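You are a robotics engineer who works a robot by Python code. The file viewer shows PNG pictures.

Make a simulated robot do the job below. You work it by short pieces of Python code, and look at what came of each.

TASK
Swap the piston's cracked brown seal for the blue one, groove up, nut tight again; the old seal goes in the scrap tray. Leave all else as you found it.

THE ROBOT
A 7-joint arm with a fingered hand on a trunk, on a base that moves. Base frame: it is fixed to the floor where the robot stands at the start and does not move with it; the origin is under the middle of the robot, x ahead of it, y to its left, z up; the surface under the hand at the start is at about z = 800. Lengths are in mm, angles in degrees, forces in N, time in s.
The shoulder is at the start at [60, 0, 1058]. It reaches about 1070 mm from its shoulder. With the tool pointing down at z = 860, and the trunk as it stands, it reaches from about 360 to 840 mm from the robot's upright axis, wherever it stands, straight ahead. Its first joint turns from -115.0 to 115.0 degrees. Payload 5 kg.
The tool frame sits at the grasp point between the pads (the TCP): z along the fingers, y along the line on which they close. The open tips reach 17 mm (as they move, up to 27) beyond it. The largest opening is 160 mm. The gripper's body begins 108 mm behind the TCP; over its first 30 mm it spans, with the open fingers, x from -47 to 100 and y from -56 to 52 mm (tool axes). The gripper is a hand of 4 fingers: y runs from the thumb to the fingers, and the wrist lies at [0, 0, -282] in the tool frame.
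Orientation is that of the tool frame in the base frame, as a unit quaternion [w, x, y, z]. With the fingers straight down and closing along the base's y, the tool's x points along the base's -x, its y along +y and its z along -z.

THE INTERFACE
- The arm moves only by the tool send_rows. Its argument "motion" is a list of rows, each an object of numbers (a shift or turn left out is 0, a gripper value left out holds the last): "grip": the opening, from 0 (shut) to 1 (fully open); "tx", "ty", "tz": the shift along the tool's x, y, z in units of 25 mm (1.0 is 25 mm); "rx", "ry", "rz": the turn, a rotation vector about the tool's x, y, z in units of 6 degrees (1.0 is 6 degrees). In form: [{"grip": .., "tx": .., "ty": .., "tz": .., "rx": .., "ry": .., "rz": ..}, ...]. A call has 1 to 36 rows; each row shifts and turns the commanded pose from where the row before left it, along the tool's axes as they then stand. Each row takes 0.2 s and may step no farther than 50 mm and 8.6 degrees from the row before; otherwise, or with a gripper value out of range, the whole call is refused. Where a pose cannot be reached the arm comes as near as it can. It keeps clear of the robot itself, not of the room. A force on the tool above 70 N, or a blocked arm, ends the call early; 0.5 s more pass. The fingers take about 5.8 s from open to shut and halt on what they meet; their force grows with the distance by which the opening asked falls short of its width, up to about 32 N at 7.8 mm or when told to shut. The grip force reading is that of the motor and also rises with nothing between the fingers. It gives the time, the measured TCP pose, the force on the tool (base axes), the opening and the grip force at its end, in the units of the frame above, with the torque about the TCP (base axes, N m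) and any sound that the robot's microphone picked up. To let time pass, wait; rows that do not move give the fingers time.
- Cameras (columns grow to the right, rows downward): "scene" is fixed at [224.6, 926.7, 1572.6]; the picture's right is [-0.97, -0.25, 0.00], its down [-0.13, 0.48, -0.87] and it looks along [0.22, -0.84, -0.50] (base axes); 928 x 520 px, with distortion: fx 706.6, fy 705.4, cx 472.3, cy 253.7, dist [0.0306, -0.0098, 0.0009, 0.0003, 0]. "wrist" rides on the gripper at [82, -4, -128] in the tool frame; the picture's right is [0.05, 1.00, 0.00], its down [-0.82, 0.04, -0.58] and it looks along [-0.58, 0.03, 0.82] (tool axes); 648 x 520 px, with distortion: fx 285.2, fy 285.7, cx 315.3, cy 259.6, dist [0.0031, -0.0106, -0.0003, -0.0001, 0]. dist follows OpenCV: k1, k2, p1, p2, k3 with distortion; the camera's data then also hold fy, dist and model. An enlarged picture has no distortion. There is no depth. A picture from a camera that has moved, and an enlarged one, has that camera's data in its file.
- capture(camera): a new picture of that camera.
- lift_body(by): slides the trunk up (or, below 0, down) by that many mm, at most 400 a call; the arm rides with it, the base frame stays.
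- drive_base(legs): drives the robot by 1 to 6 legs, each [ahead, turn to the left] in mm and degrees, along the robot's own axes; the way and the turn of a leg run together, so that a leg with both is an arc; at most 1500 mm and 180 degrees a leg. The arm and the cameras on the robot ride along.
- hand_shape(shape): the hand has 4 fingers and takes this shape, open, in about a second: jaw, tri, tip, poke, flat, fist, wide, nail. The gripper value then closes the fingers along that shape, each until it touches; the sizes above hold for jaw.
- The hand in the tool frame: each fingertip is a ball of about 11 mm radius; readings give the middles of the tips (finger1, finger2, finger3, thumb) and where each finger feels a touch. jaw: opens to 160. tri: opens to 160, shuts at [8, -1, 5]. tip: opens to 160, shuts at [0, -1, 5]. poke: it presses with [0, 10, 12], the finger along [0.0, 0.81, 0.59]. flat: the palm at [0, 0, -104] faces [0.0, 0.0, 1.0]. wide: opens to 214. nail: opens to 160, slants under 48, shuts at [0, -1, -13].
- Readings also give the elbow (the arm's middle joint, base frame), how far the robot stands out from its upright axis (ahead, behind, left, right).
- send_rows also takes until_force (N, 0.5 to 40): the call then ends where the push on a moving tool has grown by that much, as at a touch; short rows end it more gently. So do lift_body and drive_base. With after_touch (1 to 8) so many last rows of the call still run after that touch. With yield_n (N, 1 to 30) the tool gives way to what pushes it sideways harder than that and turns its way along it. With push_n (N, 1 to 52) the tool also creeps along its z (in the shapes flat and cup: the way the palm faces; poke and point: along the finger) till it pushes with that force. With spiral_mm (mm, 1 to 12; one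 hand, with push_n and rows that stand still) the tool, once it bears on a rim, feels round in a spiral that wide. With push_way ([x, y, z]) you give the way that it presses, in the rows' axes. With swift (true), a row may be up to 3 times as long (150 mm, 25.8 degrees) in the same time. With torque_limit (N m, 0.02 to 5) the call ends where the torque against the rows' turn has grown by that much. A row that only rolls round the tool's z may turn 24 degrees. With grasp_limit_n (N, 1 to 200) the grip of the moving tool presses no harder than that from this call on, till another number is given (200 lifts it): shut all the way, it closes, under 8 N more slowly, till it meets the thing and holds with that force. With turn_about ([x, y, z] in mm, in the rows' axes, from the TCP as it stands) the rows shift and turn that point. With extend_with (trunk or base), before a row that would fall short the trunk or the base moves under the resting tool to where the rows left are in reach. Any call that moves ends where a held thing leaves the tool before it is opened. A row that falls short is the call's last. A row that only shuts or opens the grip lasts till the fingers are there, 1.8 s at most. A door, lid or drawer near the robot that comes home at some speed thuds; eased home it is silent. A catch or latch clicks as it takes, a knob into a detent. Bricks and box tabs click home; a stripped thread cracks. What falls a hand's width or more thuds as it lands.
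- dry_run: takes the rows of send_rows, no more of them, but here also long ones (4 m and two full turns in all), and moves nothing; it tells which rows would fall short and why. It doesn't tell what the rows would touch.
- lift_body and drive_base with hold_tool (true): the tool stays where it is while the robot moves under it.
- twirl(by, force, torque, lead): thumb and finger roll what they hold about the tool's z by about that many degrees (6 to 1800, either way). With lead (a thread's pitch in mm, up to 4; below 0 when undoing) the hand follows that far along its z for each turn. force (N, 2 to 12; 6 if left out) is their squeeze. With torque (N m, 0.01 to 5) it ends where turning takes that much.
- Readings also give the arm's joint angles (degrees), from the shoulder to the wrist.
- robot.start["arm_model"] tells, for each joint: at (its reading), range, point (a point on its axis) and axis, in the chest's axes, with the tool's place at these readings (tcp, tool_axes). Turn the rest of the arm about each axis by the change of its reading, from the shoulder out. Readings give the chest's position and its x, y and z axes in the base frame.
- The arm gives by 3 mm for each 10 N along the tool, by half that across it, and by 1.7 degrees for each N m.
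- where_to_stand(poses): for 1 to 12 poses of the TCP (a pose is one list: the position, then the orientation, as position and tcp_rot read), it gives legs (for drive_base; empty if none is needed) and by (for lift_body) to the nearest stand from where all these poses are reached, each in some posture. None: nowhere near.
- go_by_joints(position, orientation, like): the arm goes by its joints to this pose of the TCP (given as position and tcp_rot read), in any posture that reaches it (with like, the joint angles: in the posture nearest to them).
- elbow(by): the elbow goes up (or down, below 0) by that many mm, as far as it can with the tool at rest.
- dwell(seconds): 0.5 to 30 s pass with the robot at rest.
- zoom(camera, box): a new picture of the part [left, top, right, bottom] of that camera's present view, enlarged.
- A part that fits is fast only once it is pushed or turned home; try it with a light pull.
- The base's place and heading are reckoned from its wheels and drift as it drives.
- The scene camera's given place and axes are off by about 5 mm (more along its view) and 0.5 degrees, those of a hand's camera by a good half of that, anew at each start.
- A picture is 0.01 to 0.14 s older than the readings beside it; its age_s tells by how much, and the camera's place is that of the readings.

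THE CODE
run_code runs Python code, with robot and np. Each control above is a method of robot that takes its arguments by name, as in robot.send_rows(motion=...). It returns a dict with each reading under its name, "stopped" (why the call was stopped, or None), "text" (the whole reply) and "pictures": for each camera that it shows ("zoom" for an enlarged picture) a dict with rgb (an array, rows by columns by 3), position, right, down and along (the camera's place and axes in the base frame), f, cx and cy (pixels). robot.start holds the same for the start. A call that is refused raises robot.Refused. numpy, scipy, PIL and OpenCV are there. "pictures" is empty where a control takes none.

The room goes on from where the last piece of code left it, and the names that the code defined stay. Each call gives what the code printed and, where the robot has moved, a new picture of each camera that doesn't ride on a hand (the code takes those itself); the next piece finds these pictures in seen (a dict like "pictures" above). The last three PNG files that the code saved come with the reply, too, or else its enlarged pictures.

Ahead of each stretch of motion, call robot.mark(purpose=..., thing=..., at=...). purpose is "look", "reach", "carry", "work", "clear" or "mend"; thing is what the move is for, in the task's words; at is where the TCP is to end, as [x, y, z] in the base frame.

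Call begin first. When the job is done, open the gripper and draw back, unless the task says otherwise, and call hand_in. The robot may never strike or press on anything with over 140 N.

Request:
begin()

```text
The code runs in /workdir/runs/start0.
time: 0.0
position: [591.3, -216.4, 1125.7]
tcp_rot: [0.0, 0.0, 1.0, 0.0]
contact_force: [-0.1, 0.1, 0.4]
wrist_torque: [0.01, 0.0, 0.0]
opening: 160.1
grasp_force: 0.1
shape: jaw
fingertips: [[29.6, 89.5, 6.9], [0.2, 89.5, 6.7], [-29.7, 90.4, 6.8], [0.1, -91.9, 3.9]]
joint angles: [20.7, 21.3, -1.9, 73.9, -31.1, 102.3, -144.4]
elbow: [223.1, -65.1, 1405.4]
trunk travel left (down, up): [-667.0, 323.0]
robot x, y, heading: [-1.5, 0.7, 0.4]
stands out: [657.0, 302.0, 345.0, 345.0]
chest position: [0.2, 0.2, 1057.8]
chest axes: [[1.0, 0.0, -0.0001], [0.0, 1.0, 0.0], [0.0001, 0.0, 1.0]]
at 0 s; pictures: scene
```

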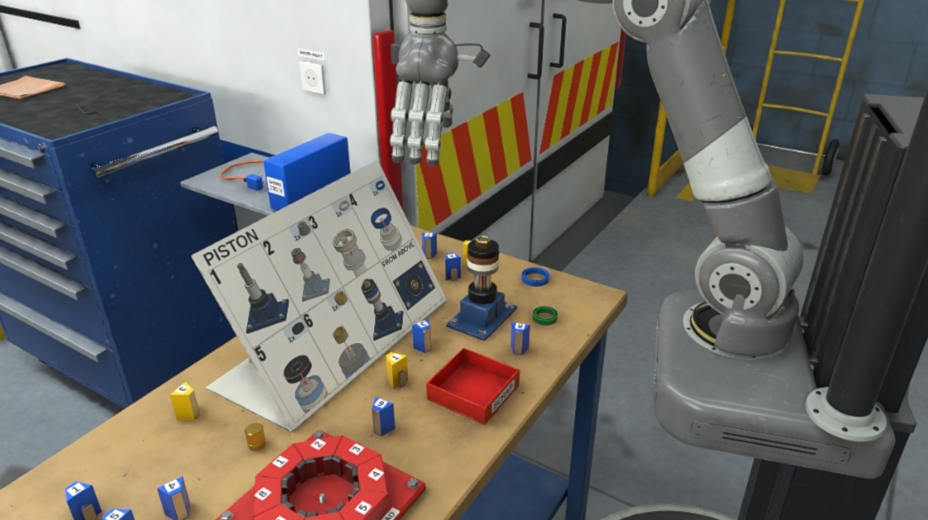

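```python
from PIL import Image
import cv2, json
def save(p,name):
    Image.fromarray(p['rgb']).save(name)
print({k:(v if k not in('pictures','text') else None) for k,v in robot.start.items()})
z1=robot.zoom(camera='scene',box=[180,150,460,440]); save(z1['pictures']['zoom'],'a.png')
z2=robot.zoom(camera='scene',box=[420,215,580,365]); save(z2['pictures']['zoom'],'b.png')
w=robot.capture(camera='wrist'); save(w['pictures']['wrist'],'c.png')
print({k:v for k,v in w['pictures']['wrist'].items() if k!='rgb'})
print({k:v for k,v in z2['pictures']['zoom'].items() if k!='rgb'}, z2['pictures']['zoom']['rgb'].shape)
```

```text
{'stopped': None, 'text': None, 'time': 0.0, 'position': [591.3, -216.4, 1125.7], 'tcp_rot': [0.0, 0.0, 1.0, 0.0], 'contact_force': [-0.1, 0.1, 0.4], 'wrist_torque': [0.01, 0.0, 0.0], 'opening': 160.1, 'grasp_force': 0.1, 'shape': 'jaw', 'fingertips': [[29.6, 89.5, 6.9], [0.2, 89.5, 6.7], [-29.7, 90.4, 6.8], [0.1, -91.9, 3.9]], 'joint angles': [20.7, 21.3, -1.9, 73.9, -31.1, 102.3, -144.4], 'elbow': [223.1, -65.1, 1405.4], 'trunk travel left (down, up)': [-667.0, 323.0], 'robot x, y, heading': [-1.5, 0.7, 0.4], 'stands out': [657.0, 302.0, 345.0, 345.0], 'chest position': [0.2, 0.2, 1057.8], 'chest axes': [[1.0, 0.0, -0.0001], [0.0, 1.0, 0.0], [0.0001, 0.0, 1.0]], 'pictures': None, 'arm_model': {'at': [20.73, 21.35, -1.94, 73.86, -31.13, 102.27, -144.42], 'range': [[-112.0, 112.0], [-18.0, 155.0], [-147.0, 147.0], [2.0, 147.0], [-164.0, 164.0], [-164.0, 164.0], [-172.0, 172.0]], 'point': [[59.9, 0.0, -99.9], [59.9, 0.0, 0.1], [99.4, -14.9, 108.2], [225.6, -64.1, 346.0], [344.7, -113.2, 374.0], [590.5, -215.5, 349.8], [590.5, -215.5, 279.8]], 'axis': [[0.0001, 0.0, -1.0], [0.354, 0.9352, 0.0], [0.3404, -0.1288, 0.9314], [0.3832, 0.9236, -0.0123], [0.9194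, -0.3827, -0.0905], [0.7044, 0.5037, -0.5002], [0.0002, -0.0003, -1.0]], 'slides': [False, False, False, False, False, False, False], 'tcp': [590.6, -215.5, 68.1], 'tool_axes': [[-1.0, 0.0, -0.0002], [0.0, 1.0, -0.0003], [0.0002, -0.0003, -1.0]]}}
{'position': array([ 508.8, -219.4, 1253.3]), 'right': array([-0.0535,  0.9986, -0.0014]), 'down': array([0.8149, 0.0445, 0.578 ]), 'along': array([ 0.5771,  0.0297, -0.8161]), 'f': 285.2, 'cx': 315.3, 'cy': 259.6, 'fy': 285.7, 'dist': array([ 0.0031, -0.0106, -0.0003, -0.0001,  0.    ]), 'model': 'radial', 'age_s': 0.092}
{'position': array([ 224.6,  926.7, 1572.6]), 'right': array([-0.9675, -0.2528,  0.    ]), 'down': array([-0.1264,  0.4838, -0.866 ]), 'along': array([ 0.2189, -0.8378, -0.5001]), 'f': 2439.4, 'cx': 368.5, 'cy': 133.8, 'age_s': 0.079} (518, 928, 3)
at 0 s; pictures: a.png, b.png, c.png
```

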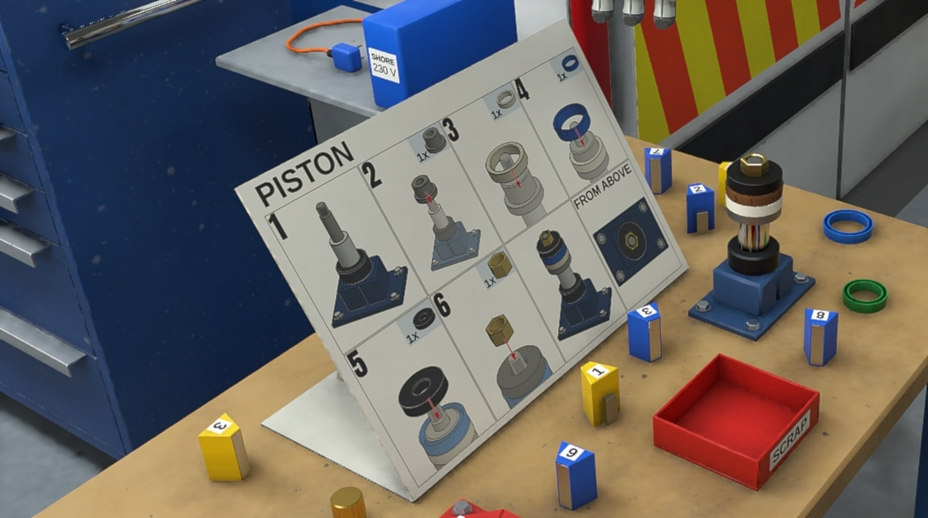

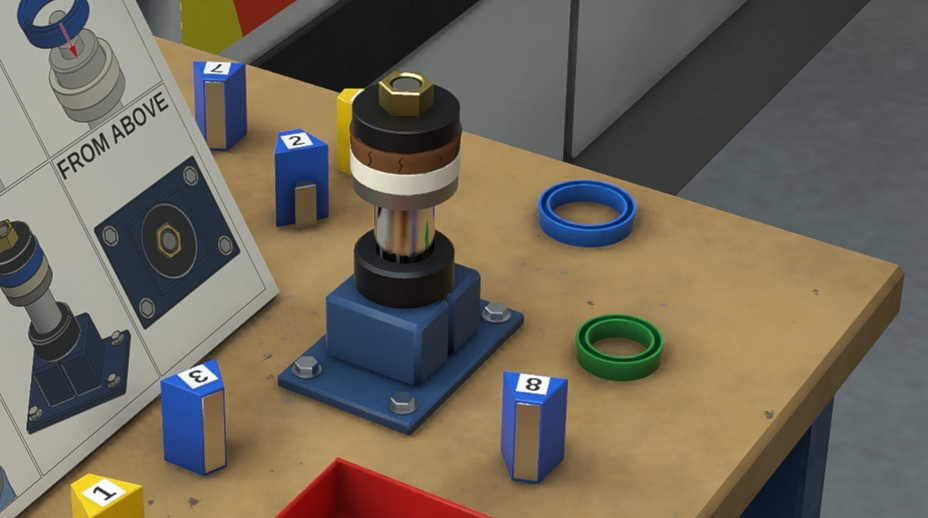

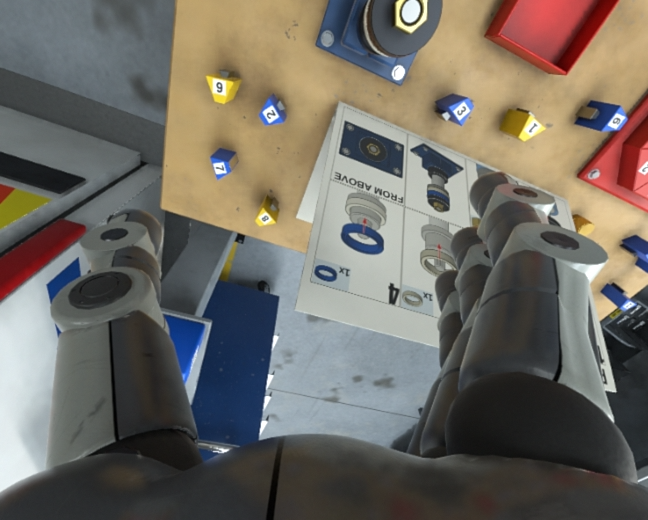

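```python
def zoom(cam,box,name=None):
    p=robot.zoom(camera=cam,box=[float(b) for b in box])['pictures']['zoom']
    if name: save(p,name)
    return p
S0=robot.capture(camera='scene')['pictures']['scene']
W0=w['pictures']['wrist']
zs_stack=zoom('scene',[440,228,530,315],'a.png')
zs_blue=zoom('scene',[500,255,570,297],'b.png')
zw_stack=zoom('wrist',[330,0,450,96],'c.png')
for p in (zs_stack,zs_blue,zw_stack): print({k:v for k,v in p.items() if k!='rgb'},p['rgb'].shape)
```

```text
{'position': array([ 224.6,  926.7, 1572.6]), 'right': array([-0.9675, -0.2528,  0.    ]), 'down': array([-0.1264,  0.4838, -0.866 ]), 'along': array([ 0.2189, -0.8378, -0.5001]), 'f': 4205.9, 'cx': 388.2, 'cy': 153.2, 'age_s': 0.079} (518, 928, 3)
{'position': array([ 224.6,  926.7, 1572.6]), 'right': array([-0.9675, -0.2528,  0.    ]), 'down': array([-0.1264,  0.4838, -0.866 ]), 'along': array([ 0.2189, -0.8378, -0.5001]), 'f': 8717.5, 'cx': -309.1, 'cy': -16.4, 'age_s': 0.079} (518, 928, 3)
{'position': array([ 508.8, -219.4, 1253.3]), 'right': array([-0.0535,  0.9986, -0.0014]), 'down': array([0.8149, 0.0445, 0.578 ]), 'along': array([ 0.5771,  0.0297, -0.8161]), 'f': 1513.6, 'cx': -75.6, 'cy': 1386.0, 'age_s': 0.092} (520, 648, 3)
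at 0 s; pictures: a.png, b.png, c.png
```

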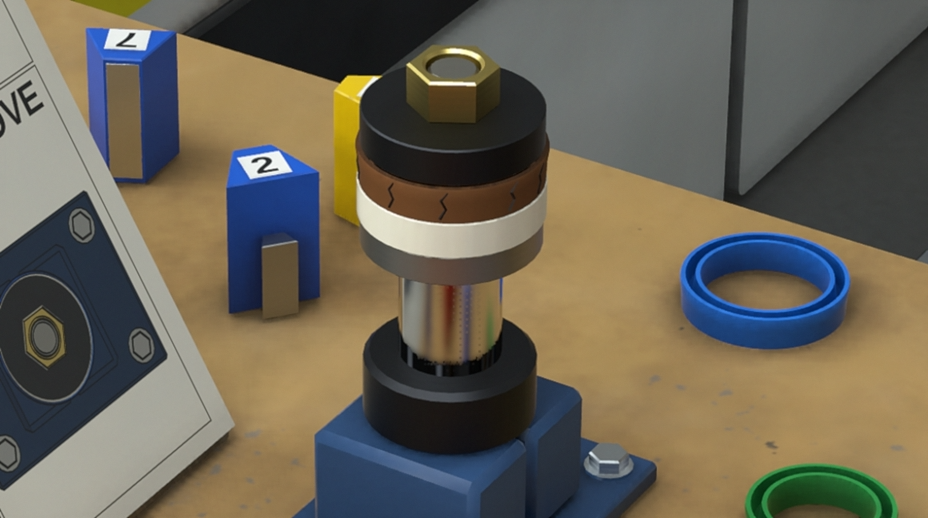

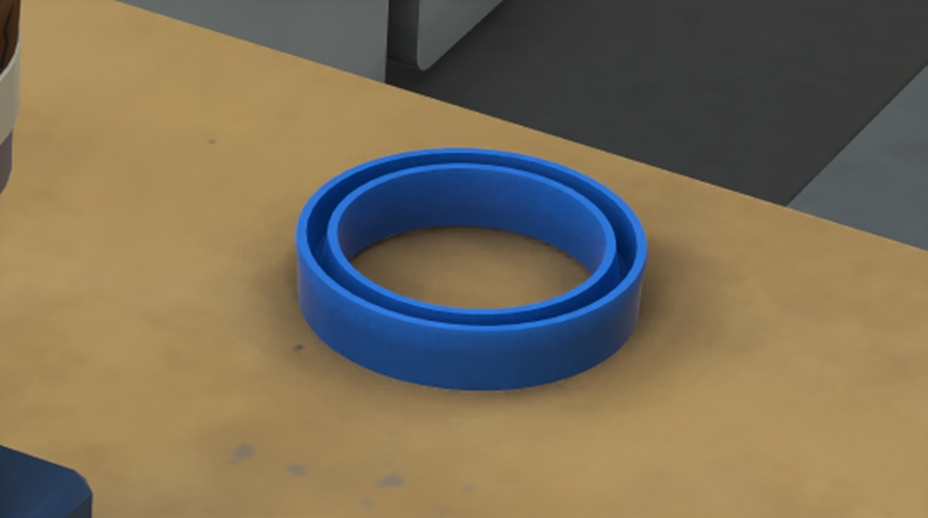

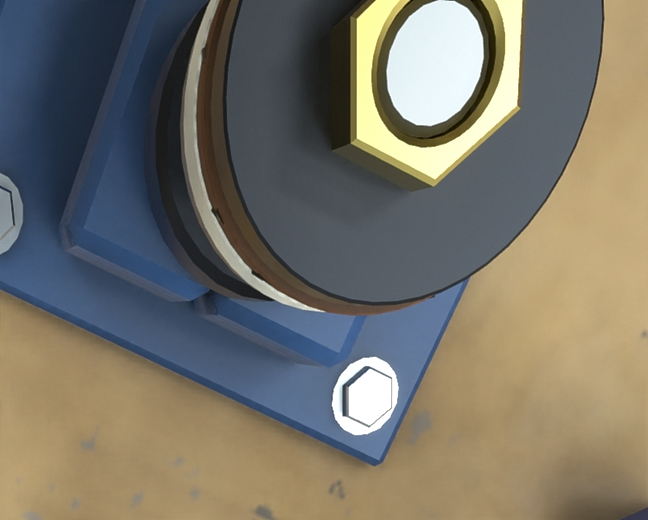

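```python
zoom('scene',[270,170,420,290],'a.png')
zoom('scene',[250,290,400,420],'b.png')
zoom('wrist',[295,110,485,330],'c.png')
```

```text
at 0 s; pictures: a.png, b.png, c.png
```

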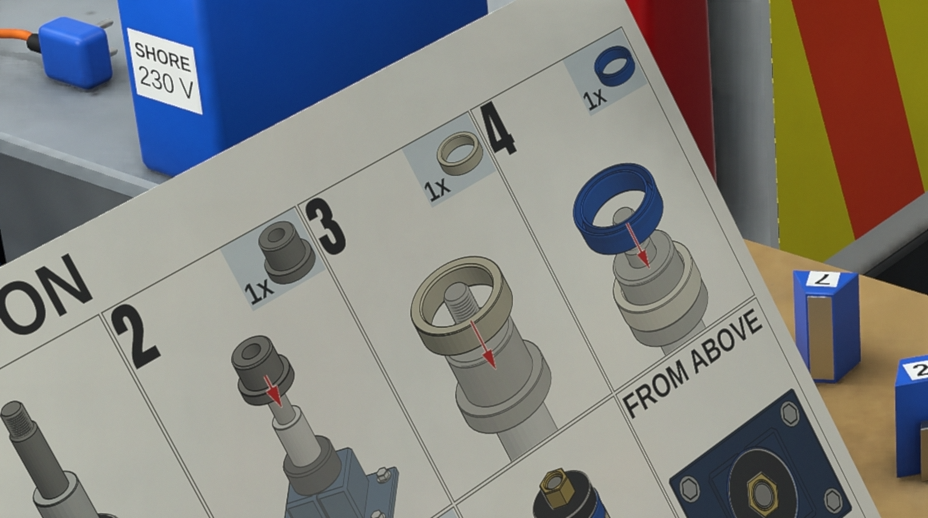

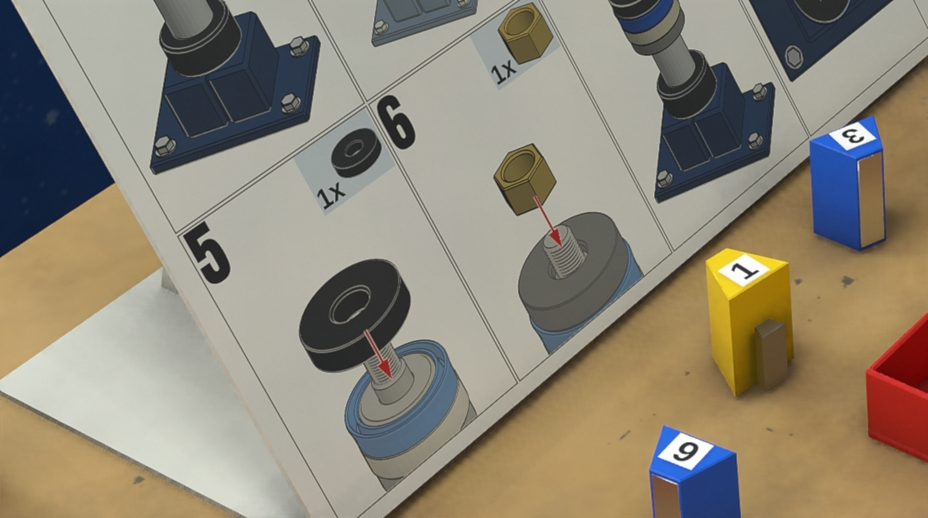

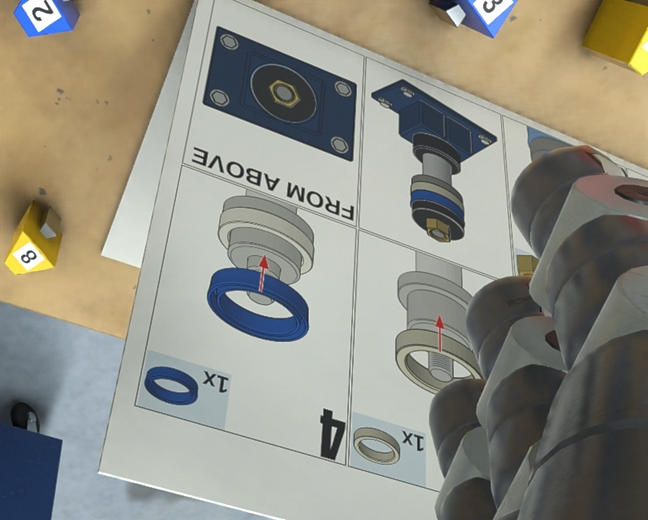

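```python
from scipy.spatial.transform import Rotation as Rot
from scipy.optimize import least_squares
np.set_printoptions(precision=2,suppress=True,linewidth=150)
def camR(p): return np.array([p['right'],p['down'],p['along']]).T
def ray(p,u,v):
    f=p['f'];fy=p.get('fy',f)
    if 'dist' in p and p['dist'] is not None:
        K=np.array([[f,0,p['cx']],[0,fy,p['cy']],[0,0,1.]])
        x,y=cv2.undistortPoints(np.array([[[u,v]]],float),K,np.array(p['dist'],float))[0,0]
    else: x=(u-p['cx'])/f;y=(v-p['cy'])/fy
    d=camR(p)@np.array([x,y,1.]);return np.array(p['position'],float),d/np.linalg.norm(d)
def onz(p,u,v,z):
    o,d=ray(p,u,v);return o+d*(z-o[2])/d[2]
def proj(p,P):
    P=np.atleast_2d(P).astype(float);c=(P-p['position'])@np.linalg.inv(camR(p)).T
    f=p['f'];fy=p.get('fy',f)
    if 'dist' in p and p['dist'] is not None:
        K=np.array([[f,0,p['cx']],[0,fy,p['cy']],[0,0,1.]])
        return cv2.projectPoints(c,np.zeros(3),np.zeros(3),K,np.array(p['dist'],float))[0][:,0]
    return np.c_[c[:,0]/c[:,2]*f+p['cx'],c[:,1]/c[:,2]*fy+p['cy']]
def tri(*obs):
    A=np.zeros((3,3));b=np.zeros(3);rs=[ray(*o) for o in obs]
    for o,d in rs:
        M=np.eye(3)-np.outer(d,d);A+=M;b+=M@o
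    X=np.linalg.solve(A,b)
    return X,[round(float(np.linalg.norm(np.cross(X-o,d))),2) for o,d in rs]
Z2=z2['pictures']['zoom'];Z1=z1['pictures']['zoom']
print('nut',tri((zs_stack,453.5,64),(zw_stack,438,62)))
print('bolt',tri((Z2,306,362),(zw_stack,368,398)))
print('corner',tri((Z2,279,379),(zw_stack,378,462)))
print('2',tri((zs_stack,265,163),(W0,270,114)))
print('7',tri((zs_stack,128,40),(W0,219,168)))
print('3',tri((Z2,198,375),(W0,461,111)))
print('1',tri((Z1,598,371),(W0,534,127)))
print('6',tri((Z1,573,453),(W0,617,121)))
for z in (800,805,810):
    print(z,'blue',onz(zs_blue,472,237,z+11),np.linalg.norm(onz(zs_blue,296,237,z+11)-onz(zs_blue,648,240,z+11)),'green',onz(Z2,620,338,z+10))
    print('tray',[onz(Z1,*q,z+30) for q in [(720,354),(820,392),(757,460),(654,417)]])
    print('table corner',onz(Z2,900,266,z))
```

```text
nut (array([ 480.  , -146.74,  966.57]), [4.72, 4.72])
bolt (array([ 524.74, -108.65,  807.65]), [5.07, 5.07])
corner (array([ 538.15, -101.01,  799.14]), [4.76, 4.76])
2 (array([ 576.65, -273.96,  845.67]), [5.31, 5.31])
7 (array([ 651.19, -351.  ,  842.35]), [5.03, 5.03])
3 (array([559.13, -29.92, 846.83]), [4.76, 4.76])
1 (array([572.04,  72.84, 847.75]), [4.98, 4.98])
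6 (array([556.09, 180.85, 847.14]), [3.9, 3.9])
800 blue [ 410.97 -300.49  811.  ] 58.461765912985676 green [ 369.2  -169.89  810.  ]
tray [array([482.22,  -2.64, 830.  ]), array([378.73,  28.78, 830.  ]), array([413.  , 131.29, 830.  ]), array([515.21, 100.37, 830.  ])]
table corner [ 226.36 -297.33  800.  ]
805 blue [ 409.74 -292.43  816.  ] 58.077957050636755 green [ 368.25 -162.7   815.  ]
tray [array([480.49,   3.62, 835.  ]), array([377.69,  34.82, 835.  ]), array([411.74, 136.65, 835.  ]), array([513.25, 105.94, 835.  ])]
table corner [ 226.35 -289.41  805.  ]
810 blue [ 408.52 -284.38  821.  ] 57.69414818828779 green [ 367.3  -155.51  820.  ]
tray [array([478.75,   9.88, 840.  ]), array([376.65,  40.87, 840.  ]), array([410.47, 142.01, 840.  ]), array([511.29, 111.5 , 840.  ])]
table corner [ 226.34 -281.49  810.  ]
at 0 s; pictures: none, as the robot has not moved
```

```python
c=onz(zw_stack,438,62,966);print(c)
for q in [(351,15),(351,142),(433,186),(521,108)]:
    P=onz(zw_stack,*q,965.3);d=P-c;print(P,np.degrees(np.arctan2(d[1],d[0])),np.hypot(*d[:2]))
c2=onz(zs_stack,453.5,64,966);print(c2)
for q in [(406,65),(428,85),(476,85),(501,68)]:
    P=onz(zs_stack,*q,965.3);d=P-c2;print(P,np.degrees(np.arctan2(d[1],d[0])),np.hypot(*d[:2]))
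print('card BR',tri((Z1,688,269),(W0,340,101)));print('card TR',tri((Z1,564,20),(W0,295,310)));print('card TL',tri((Z1,235,187),(W0,616,391)));print('card BL',onz(Z1,414,499,803))
def Rq(q): return Rot.from_quat([q[1],q[2],q[3],q[0]])
def Qr(R): q=R.as_quat();return [float(q[3]),float(q[0]),float(q[1]),float(q[2])]
R0=Rq([0,0,1,0])
def yawR(a): return Rot.from_euler('z',a,degrees=True)*R0   # a: ccw seen from above
last=dict(robot.start)
def pose(): return np.array(last['position'],float),Rq(last['tcp_rot'])
def rows_from(poses,grips=None,start=None):
    p,R=start or pose();rows=[]
    for i,(p2,R2) in enumerate(poses):
        t=R.inv().apply(np.array(p2)-p)/25;r=np.degrees((R.inv()*R2).as_rotvec())/6
        row=dict(tx=float(t[0]),ty=float(t[1]),tz=float(t[2]),rx=float(r[0]),ry=float(r[1]),rz=float(r[2]))
        if grips is not None and grips[i] is not None: row['grip']=float(grips[i])
        rows.append(row);p,R=np.array(p2,float),R2
    return rows
for a in (0,-60,-120):
    r=robot.dry_run(motion=rows_from([([484,-147,1030],yawR(a)),([484,-147,975],yawR(a))]));print(a,r['text'])
```

```text
[ 475.36 -147.77  966.  ]
[ 470.95 -161.19  965.3 ] -108.2042209127438 14.122661394742126
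[ 484.78 -158.17  965.3 ] -47.84282118147802 14.025837858693738
[ 489.16 -144.85  965.3 ] 11.951390046599586 14.10104223862251
[ 479.65 -134.25  965.3 ] 72.40518595423208 14.186980779720388
[ 484.7  -146.12  966.  ]
[ 498.62 -143.16  965.3 ] 12.018685634589213 14.231800379170078
[ 489.22 -132.87  965.3 ] 71.14761095875049 14.001012543417929
[ 475.43 -136.48  965.3 ] 133.86897733616343 13.378852406121297
[ 470.65 -148.54  965.3 ] -170.22941132053882 14.253506832328483
card BR (array([ 562.2 , -181.52,  797.37]), [5.26, 5.26])
card TR (array([ 711.64, -228.76, 1056.04]), [1.86, 1.86])
card TL (array([ 832.18,  179.69, 1061.5 ]), [3.94, 3.94])
card BL [691.11 223.16 803.  ]
0 every row is in reach
fingertips at the last pose, as now bent (base frame): [[453.0, -56.0, 969.0], [483.0, -56.0, 969.0], [513.0, -56.0, 969.0], [483.0, -238.0, 972.0]]
-60 every row is in reach
fingertips at the last pose, as now bent (base frame): [[546.0, -75.0, 969.0], [561.0, -101.0, 969.0], [576.0, -127.0, 969.0], [404.0, -192.0, 972.0]]
-120 every row is in reach
fingertips at the last pose, as now bent (base frame): [[576.0, -165.0, 969.0], [561.0, -191.0, 969.0], [546.0, -217.0, 969.0], [404.0, -100.0, 972.0]]
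at 0 s; pictures: scene
```

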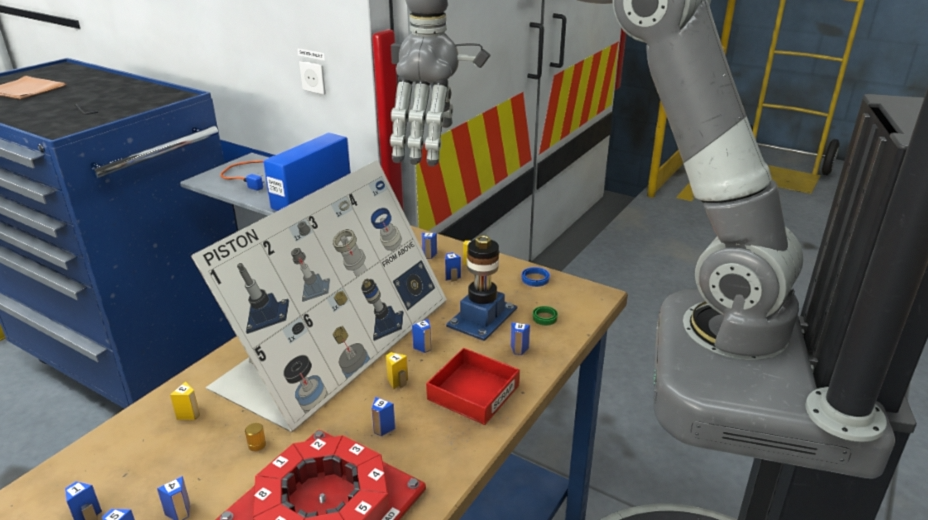

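```python
zs_f0=zoom('scene',[370,85,480,175],'a.png')
zw_th0=zoom('wrist',[70,190,190,290],'b.png')
zw_fi0=zoom('wrist',[415,160,575,320],'c.png')
```

```text
at 0 s; pictures: a.png, b.png, c.png
```

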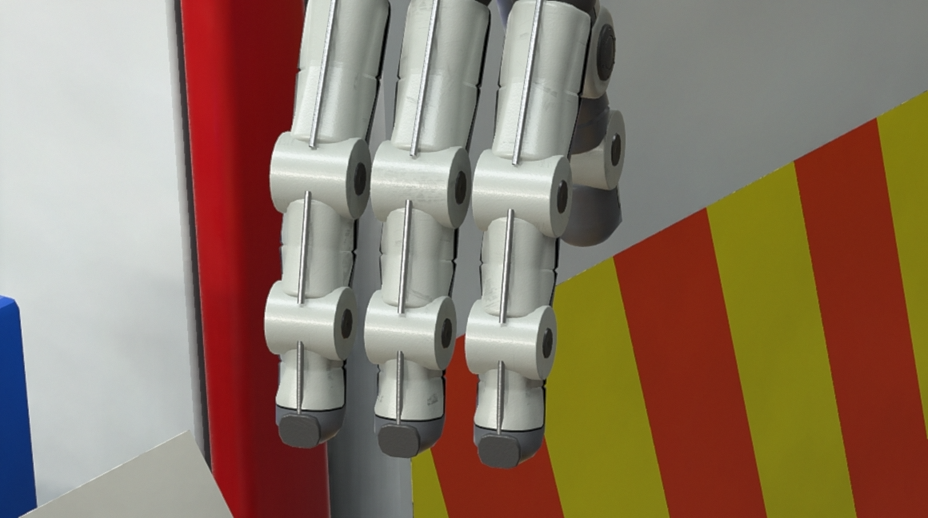

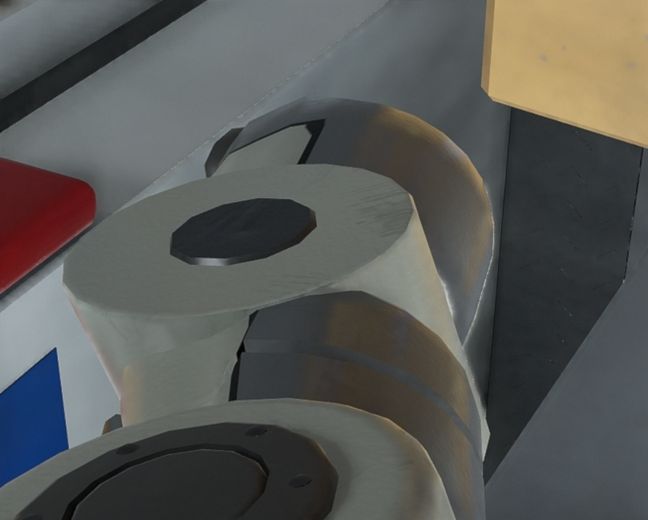

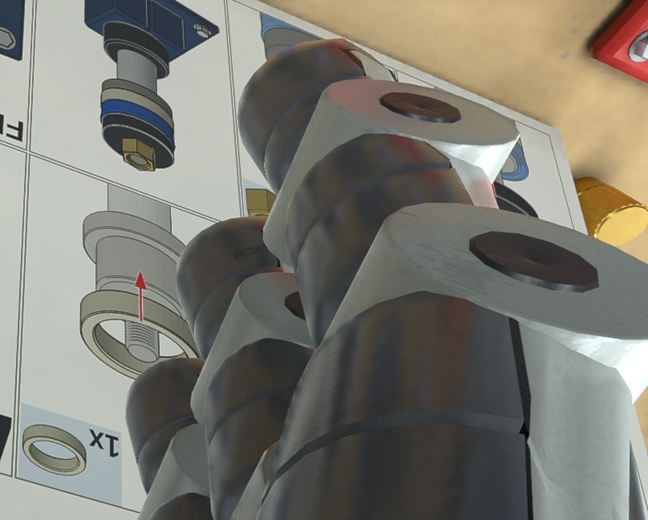

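```python
p,R=pose()
tips=p+R.apply(np.array(last['fingertips']))
print(proj(zs_f0,tips), zs_f0['f'], np.linalg.norm(tips[1]-zs_f0['position']))
LOG=[]
def upd(r,show=True):
    global last
    last={**last,**{k:v for k,v in r.items() if k!='pictures'}}
    LOG.append({k:v for k,v in r.items() if k!='pictures'})
    if show:
        skip=('chest','stands out','robot x','elbow','trunk travel')
        print('\n'.join(l for l in r['text'].split('\n') if not l.startswith(skip)))
    return r
from scipy.interpolate import PchipInterpolator
from scipy.spatial.transform import Slerp
def path(pts,R2=None,grip=None,vmax=35.,wmax=7.5,n=None,round_mm=25,rot_span=(0,1),grip_span=(0,1),g0=None,start=None):
    """smooth path through pts with rounded corners; vmax mm per row at peak"""
    p,R=start or pose();R2=R2 if R2 is not None else R
    P=[p]+[np.array(q,float) for q in pts];D=[P[0]]
    for i in range(1,len(P)-1):
        a,b,c=P[i-1],P[i],P[i+1];la,lc=np.linalg.norm(b-a),np.linalg.norm(c-b)
        r=min(round_mm,la*0.5,lc*0.5);A=b+(a-b)/la*r;C=b+(c-b)/lc*r
        for t in np.linspace(0,1,15): D.append((1-t)**2*A+2*t*(1-t)*b+t*t*C)
    D.append(P[-1]);D=np.array(D);s=np.r_[0,np.cumsum(np.linalg.norm(np.diff(D,axis=0),axis=1)+1e-9)]
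    ang=np.degrees((R.inv()*R2).magnitude())
    if n is None: n=int(max(2,np.ceil(1.35*s[-1]/vmax),np.ceil(1.35*ang/wmax/(rot_span[1]-rot_span[0]))))
    t=(np.arange(n)+.5)/n;v=np.minimum(1,np.minimum(t,1-t)/0.25);u=np.cumsum(v)/v.sum()
    sl=Slerp([0,1],Rot.concatenate([R,R2]))
    poses=[(np.array([np.interp(x*s[-1],s,D[:,k]) for k in range(3)]),sl(float(np.clip((x-rot_span[0])/(rot_span[1]-rot_span[0]),0,1)))) for x in u]
    grips=None
    if grip is not None:
        grips=[grip/160. if (i+1)/n>grip_span[0] else None for i in range(n)]
    return rows_from(poses,grips,start=(p,R))
def go(pts,R2=None,grip=None,kw={},show=True,**k):
    rows=path(pts,R2,grip,**k);assert len(rows)<=36,len(rows)
    return upd(robot.send_rows(motion=rows,**kw),show)
def wcap(name=None):
    r=robot.capture(camera='wrist');p=r['pictures']['wrist'];p['tcp']=pose();p['tips']=np.array(last['fingertips'])
    if name: save(p,name)
    return p
def zat(cam,P,half,name=None,base=None):
    b=base or (S0 if cam=='scene' else robot.capture(camera='wrist')['pictures']['wrist'])
    u,v=proj(b,P)[0];H,W=b['rgb'].shape[:2];hw=half*W/H
    u=np.clip(u,hw,W-hw);v=np.clip(v,half,H-half)
    p=zoom(cam,[u-hw,v-half,u+hw,v+half],name);p['tcp']=pose();p['tips']=np.array(last['fingertips']);return p
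# reference details of this view for calibration
ref={'2':[573,-274,846],'7':[647,-351,845],'3':[555,-30,846],'1':[567,73,846]}
V0={k:zat('wrist',P,44) for k,P in ref.items()};V0['nut']=zw_stack;zw_stack['tcp']=pose();W0['tcp']=pose()
robot.mark(purpose='reach',thing='nut',at=[477,-147,970])
upd(robot.hand_shape(shape='tip'))
```

```text
[[530.37 423.64]
 [434.24 413.26]
 [336.54 404.91]
 [606.97 202.29]] 4067.1 1204.2209805513273
time: 0.9
position: [591.3, -216.4, 1125.7]
tcp_rot: [0.0, 0.0, 1.0, 0.0]
contact_force: [-1.4, 0.5, -0.1]
wrist_torque: [0.0, 0.02, -0.03]
opening: 160.1
grasp_force: 0.1
shape: tip
fingertips: [[29.8, 124.1, -13.4], [0.2, 89.5, 6.7], [-30.1, 124.7, -13.3], [-0.5, -92.9, 3.9]]
joint angles: [20.7, 21.3, -1.9, 73.9, -31.1, 102.3, -144.4]
at 1 s; pictures: scene, 022_zoom.png, 024_zoom.png, 026_zoom.png
```

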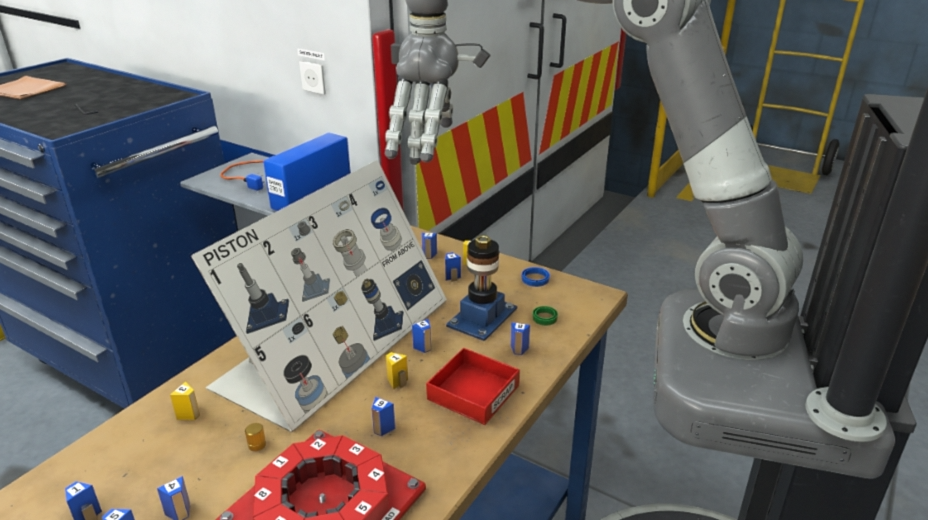

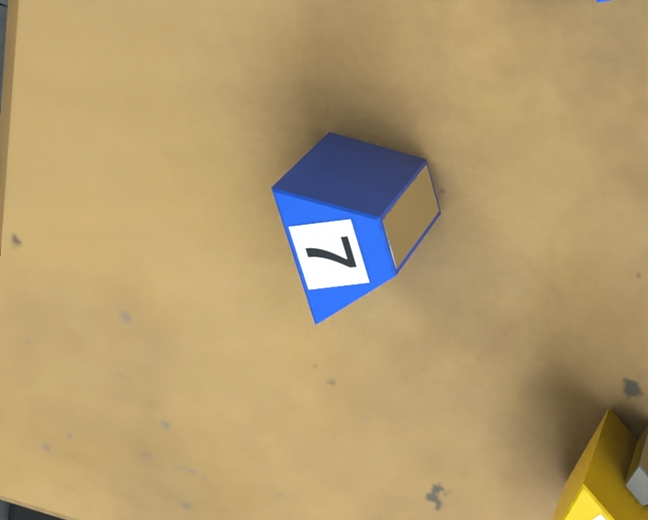

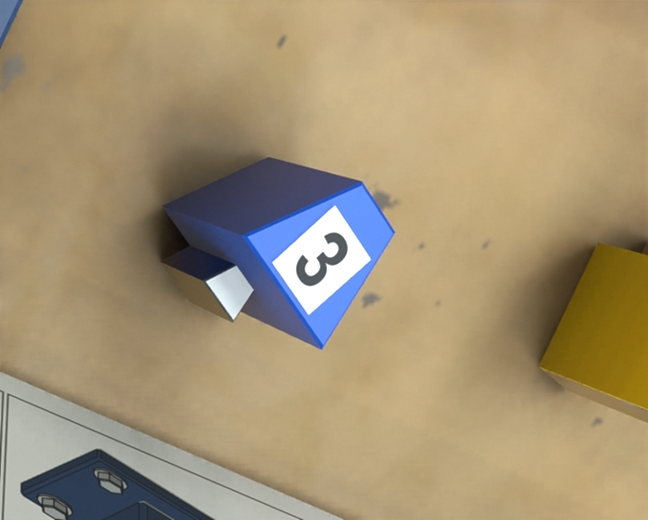

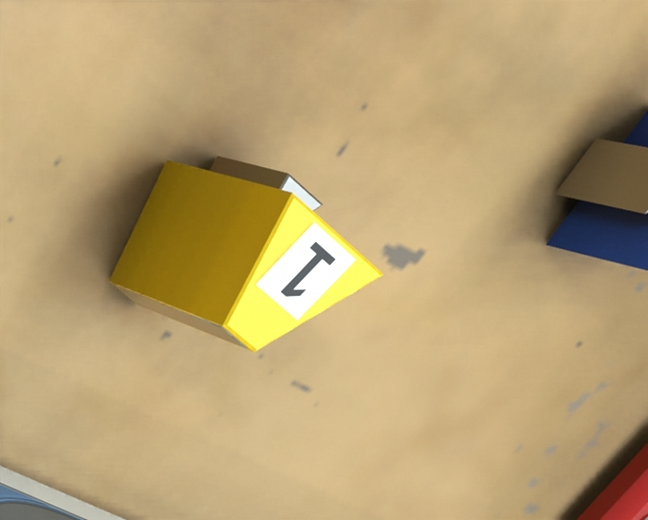

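```python
RN=yawR(-48)
go([[477.5,-147.5,1075],[477.5,-147.5,1015]],RN,grip=48,n=18,round_mm=40)
W1=wcap('a.png')
V1={k:zat('wrist',P,44,base=W1) for k,P in ref.items()}
V1['nut']=zat('wrist',[477.5,-147.5,960],55,'b.png',base=W1)
s1=zat('scene',[484,-146,985],45,'c.png')
```

```text
time: 4.8
position: [476.1, -147.0, 1015.5]
tcp_rot: [-0.003, 0.408, 0.913, -0.001]
contact_force: [0.0, -0.2, 0.3]
wrist_torque: [0.03, 0.0, 0.0]
opening: 47.6
grasp_force: 0.1
shape: tip
fingertips: [[30.0, 124.2, -15.3], [-0.7, 33.9, 5.5], [-30.1, 123.8, -14.5], [0.2, -36.4, 3.8]]
joint angles: [15.2, 5.3, -4.4, 111.6, -20.5, 74.8, -82.7]
joints allow a turn about the tool's z of: [250.0, -90.0]
at 5 s; pictures: scene, a.png, b.png, c.png
```

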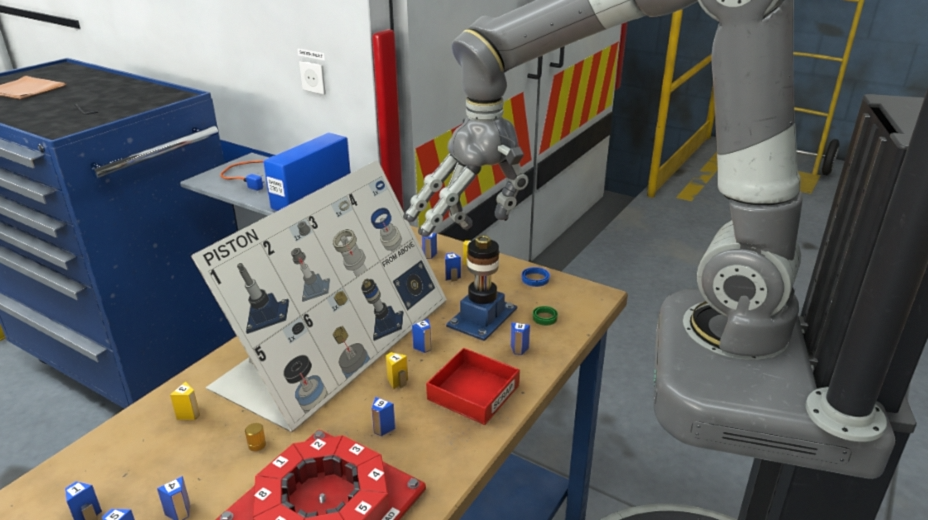

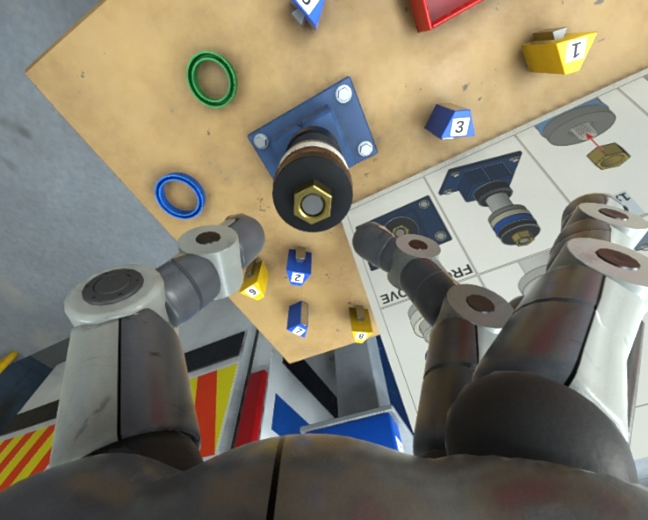

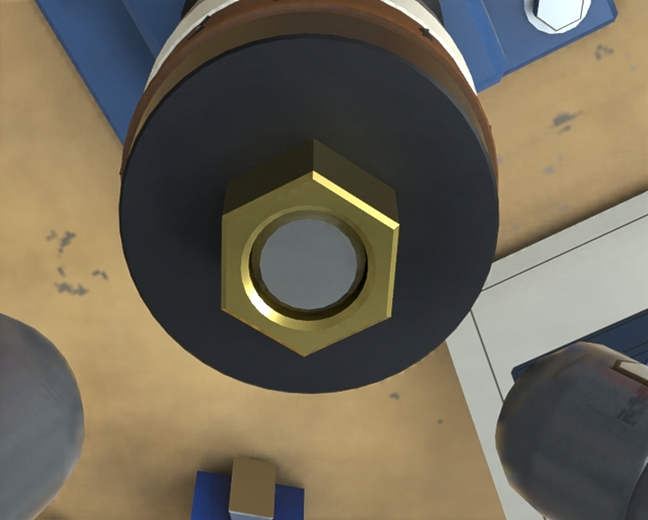

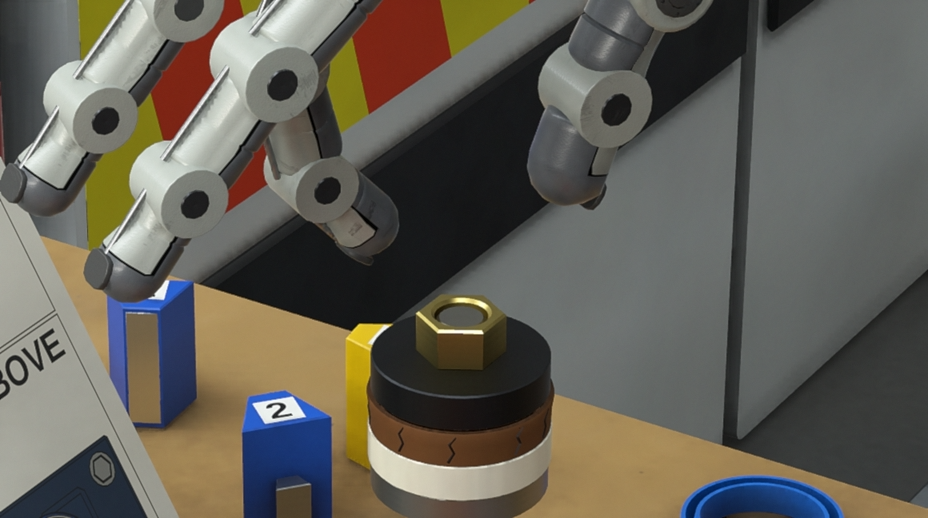

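```python
p,R=pose()
V1['tips']=zat('wrist',p+R.apply([0,-1,5]),70,'a.png',base=W1)
print(proj(V1['tips'],p+R.apply(np.array(last['fingertips'])[[1,3]])),V1['tips']['f'])
print(proj(s1,p+R.apply(np.array(last['fingertips'])[[1,3]])),s1['f'])
V1['blue']=zat('wrist',[403,-300,812],44,'b.png',base=W1)
im=np.vstack([np.hstack([V0['2']['rgb'],V1['2']['rgb']]),np.hstack([V1['3']['rgb'],V1['1']['rgb']])]);Image.fromarray(im).save('c.png')
print(W1['position'],R.inv().apply(W1['position']-p),R.inv().as_matrix()@camR(W1)*100, R0.inv().apply(W0['position']-W0['tcp'][0]),R0.inv().as_matrix()@camR(W0)*100)
```

```text
[[560.11 272.89]
 [ 77.27 251.82]] 1060.1
[[390.61 211.27]
 [595.43 158.59]] 4063.4
[ 420.3  -89.9 1143. ] [  80.36   -4.02 -127.11] [[  5.37 -81.59 -57.57]
 [ 99.86   4.33   3.2 ]
 [ -0.11 -57.65  81.71]] [  82.5   -3.  -127.6] [[  5.35 -81.49 -57.71]
 [ 99.86   4.45   2.97]
 [  0.14 -57.8   81.61]]
at 5 s; pictures: a.png, b.png, c.png
```

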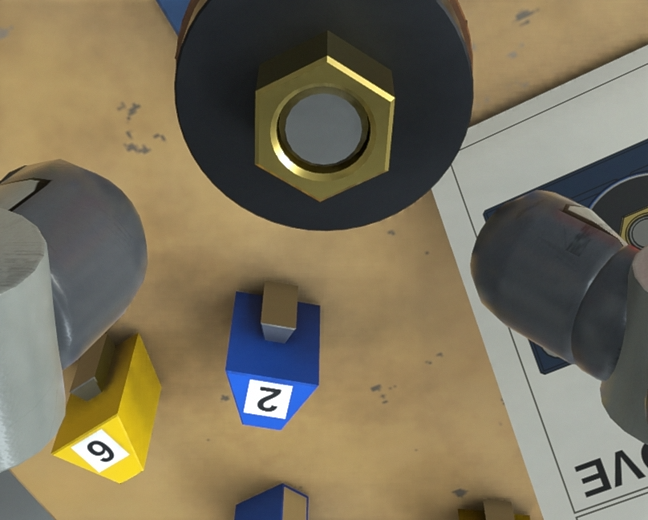

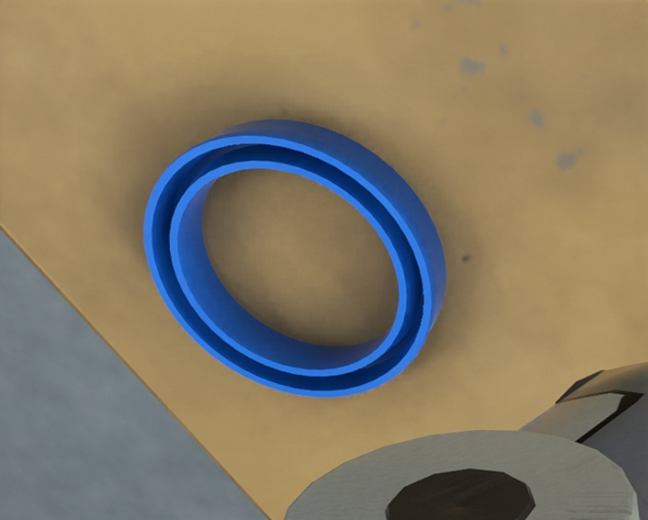

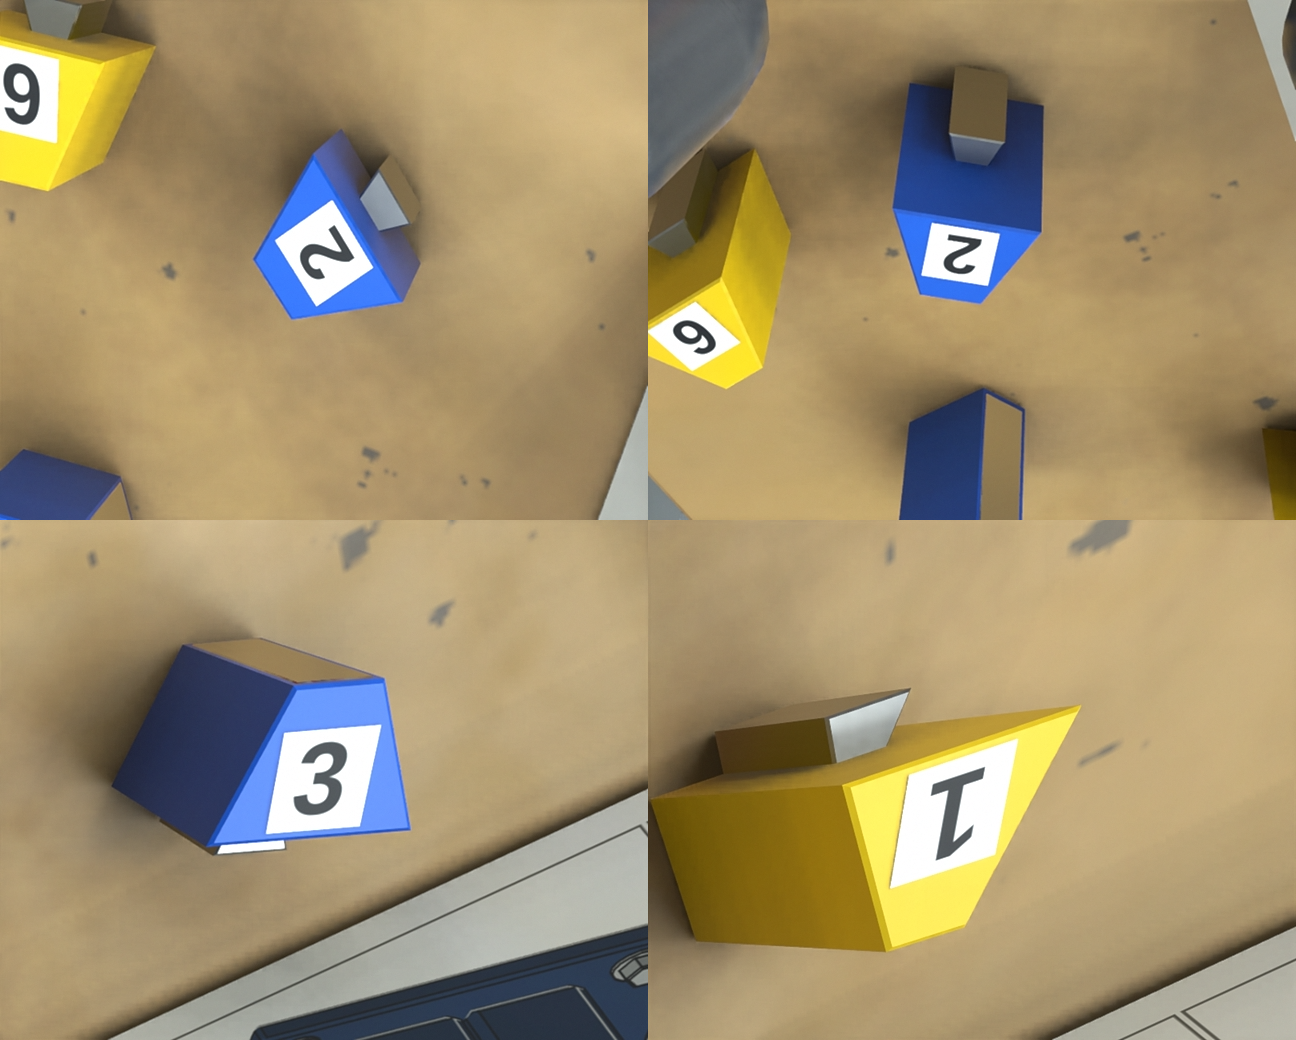

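```python
CAMT=np.array([82,-4,-128.]);CAMR=Rot.from_matrix(np.array([[5.36,-81.54,-57.64],[99.86,4.39,3.08],[0.0,-57.72,81.66]])/100)
def cray(p,u,v):
    o,d=ray(p,u,v);c=np.linalg.solve(camR(p),d);return c[:2]/c[2]
views={'0':W0,'1':W1}
obs=[('2','0',V0['2'],324.3,252.3),('2','1',V1['2'],312.3,254),('2','s',zs_stack,264.5,163.5),
('3','0',V0['3'],322,259.5),('3','1',V1['3'],323,259.5),('3','s',Z2,198,375),
('1','0',V0['1'],306,272),('1','1',V1['1'],304,295),('1','s',Z1,598,371),
('nut','0',zw_stack,437.5,62),('nut','1',V1['nut'],309,266),('nut','s',zs_stack,453.5,64),
('blue','1',V1['blue'],288,267),('blue','s',zs_blue,472,236),
('sp1','1',V1['blue'],466,258),('sp1','s',zs_blue,298,348),
('sp2','0',V0['2'],370,454),('sp2','1',V1['2'],484,236),
('7','0',V0['7'],329,254),('7','s',zs_stack,128,40),
('bolt','0',zw_stack,369,398),('bolt','1',V1['nut'],560,3),('bolt','s',Z2,306,362)]
tipobs=[('1',1,'w',V1['tips'],543,263),('1',3,'w',V1['tips'],64,244),('1',1,'s',s1,362,224),('1',3,'s',s1,567,168)]
def BA():
    global CAL
    names=sorted({o[0] for o in obs});vs=sorted(views)
    X0=[tri(*[o[2:] for o in obs if o[0]==n])[0] for n in names]
    Rs0=Rot.from_matrix(camR(S0));cr=[cray(*o[2:]) for o in obs];ct=[cray(*o[3:]) for o in tipobs]
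    def unpack(x):
        ct_=CAMT+x[0:3];cR=CAMR*Rot.from_rotvec(np.radians(x[3:6]))
        cams={'s':(S0['position']+x[6:9],Rs0*Rot.from_rotvec(np.radians(x[9:12])))};tc={}
        for i,v in enumerate(vs):
            d=x[12+6*i:18+6*i];Wv=views[v];p,R=Wv['tcp']
            R2=Rot.from_matrix(camR(Wv))*CAMR.inv();Rm=Rot.concatenate([R,R2]).mean();p=(p+Wv['position']-Rm.apply(CAMT))/2
            p=p+d[:3];R=Rm*Rot.from_rotvec(np.radians(d[3:]));tc[v]=(p,R);cams[v]=(p+R.apply(ct_),R*cR)
        return ct_,cR,cams,tc,dict(zip(names,x[12+6*len(vs):].reshape(-1,3)))
    def res(x):
        ct_,cR,cams,tc,X=unpack(x);r=[x[0:3]/2.5,x[3:6]/.3,x[6:9]/6,x[9:12]/.5]
        for i in range(len(vs)): d=x[12+6*i:18+6*i];r+=[d[:3]/.5,d[3:]/.12]
        for o,c in zip(obs,cr):
            p,R=cams[o[1]];q=R.inv().apply(X[o[0]]-p);r.append((q[:2]/q[2]-c)*o[2]['f']/1.5)
        for o,c in zip(tipobs,ct):
            P=tc[o[0]][0]+tc[o[0]][1].apply(views[o[0]]['tips'][o[1]]);p,R=cams['s' if o[2]=='s' else o[0]]
            q=R.inv().apply(P-p);r.append((q[:2]/q[2]-c)*q[2]/0.8)
        return np.concatenate(r)
    s=least_squares(res,np.r_[np.zeros(12+6*len(vs)),np.ravel(X0)])
    ct_,cR,cams,tc,X=unpack(s.x);sd=np.sqrt(np.diag(np.linalg.inv(s.jac.T@s.jac)))
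    print('cost',s.cost,'mount',s.x[:6],sd[:6],'scene',s.x[6:12])
    for v in vs: print(v,tc[v][0])
    for i,n in enumerate(names): print(n,X[n],sd[12+6*len(vs)+3*i:][:3])
    CAL=dict(ct=ct_,cR=cR,cams=cams,tc=tc,X=X);return s
s=BA()
def fix(p,view=None,tcp=None):
    q=dict(p)
    if view is not None: o,R=CAL['cams'][view]
    else:
        t,Rt=tcp or p['tcp'];o,R=t+Rt.apply(CAL['ct']),Rt*CAL['cR']
    M=R.as_matrix();q.update(position=o,right=M[:,0],down=M[:,1],along=M[:,2]);return q
def circ(p,pts,z):
    P=np.array([onz(p,u,v,z)[:2] for u,v in pts]);s=least_squares(lambda x:np.linalg.norm(P-x[:2],axis=1)-x[2],np.r_[P.mean(0),20]);return s.x,round(float(np.std(s.fun)),2)
f1=fix(V1['nut'],'1');fs=fix(zs_stack,'s')
for z in (953,955,957):
    print(z,circ(f1,[(120,215),(498,215),(310,393),(315,34),(176,337),(440,340)],z),circ(fs,[(360,113),(546,113),(453,158)],z))
```

```text
cost 5.6218873329984715 mount [-1.12  1.69 -1.8  -0.    0.29  0.03] [0.9  0.77 0.95 0.17 0.19 0.18] scene [-0.63 -0.51  2.09  0.05  0.34 -0.09]
0 [ 590.84 -215.96 1125.54]
1 [ 476.89 -147.55 1015.  ]
1 [568.88  71.65 853.53] [1.12 1.26 1.93]
2 [ 571.29 -269.81  852.88] [0.98 1.13 1.68]
3 [554.69 -28.61 853.57] [0.92 0.96 1.62]
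7 [ 643.99 -344.35  852.05] [1.27 1.5  2.21]
blue [ 402.24 -305.41  813.67] [1.12 1.89 1.98]
bolt [ 520.24 -106.84  813.64] [0.93 1.   1.73]
nut [ 476.41 -145.58  970.85] [0.69 0.75 1.03]
sp1 [ 427.37 -285.3   799.84] [1.1  1.74 1.96]
sp2 [ 626.11 -266.69  799.36] [1.19 1.31 2.4 ]
953 (array([ 477.48, -146.82,   28.36]), 0.18) (array([ 476.92, -148.68,   28.02]), 0.0)
955 (array([ 476.9 , -146.22,   28.07]), 0.18) (array([ 476.11, -145.23,   27.93]), 0.0)
957 (array([ 476.32, -145.62,   27.77]), 0.18) (array([ 475.3 , -141.77,   27.84]), 0.0)
at 5 s; pictures: none, as the robot has not moved
```

```python
AX=np.array([476.6,-145.9])
CMD=[np.array([476.9,-147.4,1015.]),RN]
def mv(pts,R2=None,grip=None,kw={},show=True,**k):
    R2=R2 if R2 is not None else CMD[1]
    r=go(pts,R2,grip,kw,show,start=tuple(CMD),**k)
    if r['stopped']: print('STOPPED',r['stopped']);CMD[0]=est()[0];CMD[1]=R2
    else: CMD[0]=np.array(pts[-1],float);CMD[1]=R2
    return r
def est(W=None):
    W=W or wcap();p,R=W['tcp'];R2=Rot.from_matrix(camR(W))*CAMR.inv();Rm=Rot.concatenate([R,R2]).mean()
    return (p+W['position']-Rm.apply(CAMT))/2,Rm
def over(xy,z,R,off=(0,-1.1,0)): 
    return np.r_[xy[:2],z]-R.apply([off[0],off[1],0])
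r=mv([over(AX,995,RN),over(AX,980,RN)],grip=32,n=5)
W2=wcap();V2={}
V2['nut']=zat('wrist',np.r_[AX,965],70,'a.png',base=W2)
s2=zat('scene',[484,-146,965],44,'b.png')
print(est(W2)[0],CMD[0])
```

```text
time: 6.3
position: [476.1, -144.5, 981.3]
tcp_rot: [-0.004, 0.407, 0.914, 0.0]
contact_force: [-0.3, 0.4, -0.2]
wrist_torque: [0.0, -0.02, -0.02]
opening: 31.6
grasp_force: 0.0
shape: tip
fingertips: [[29.8, 123.2, -13.4], [0.3, 27.3, 6.1], [-29.4, 123.4, -12.6], [0.4, -27.8, 3.7]]
joint angles: [15.1, 7.3, -4.3, 114.7, -18.2, 68.5, -80.5]
joints allow a turn about the tool's z of: [250.0, -90.0]
[ 476.59 -144.72  980.41] [ 477.42 -145.16  980.  ]
at 6 s; pictures: scene, a.png, b.png
```

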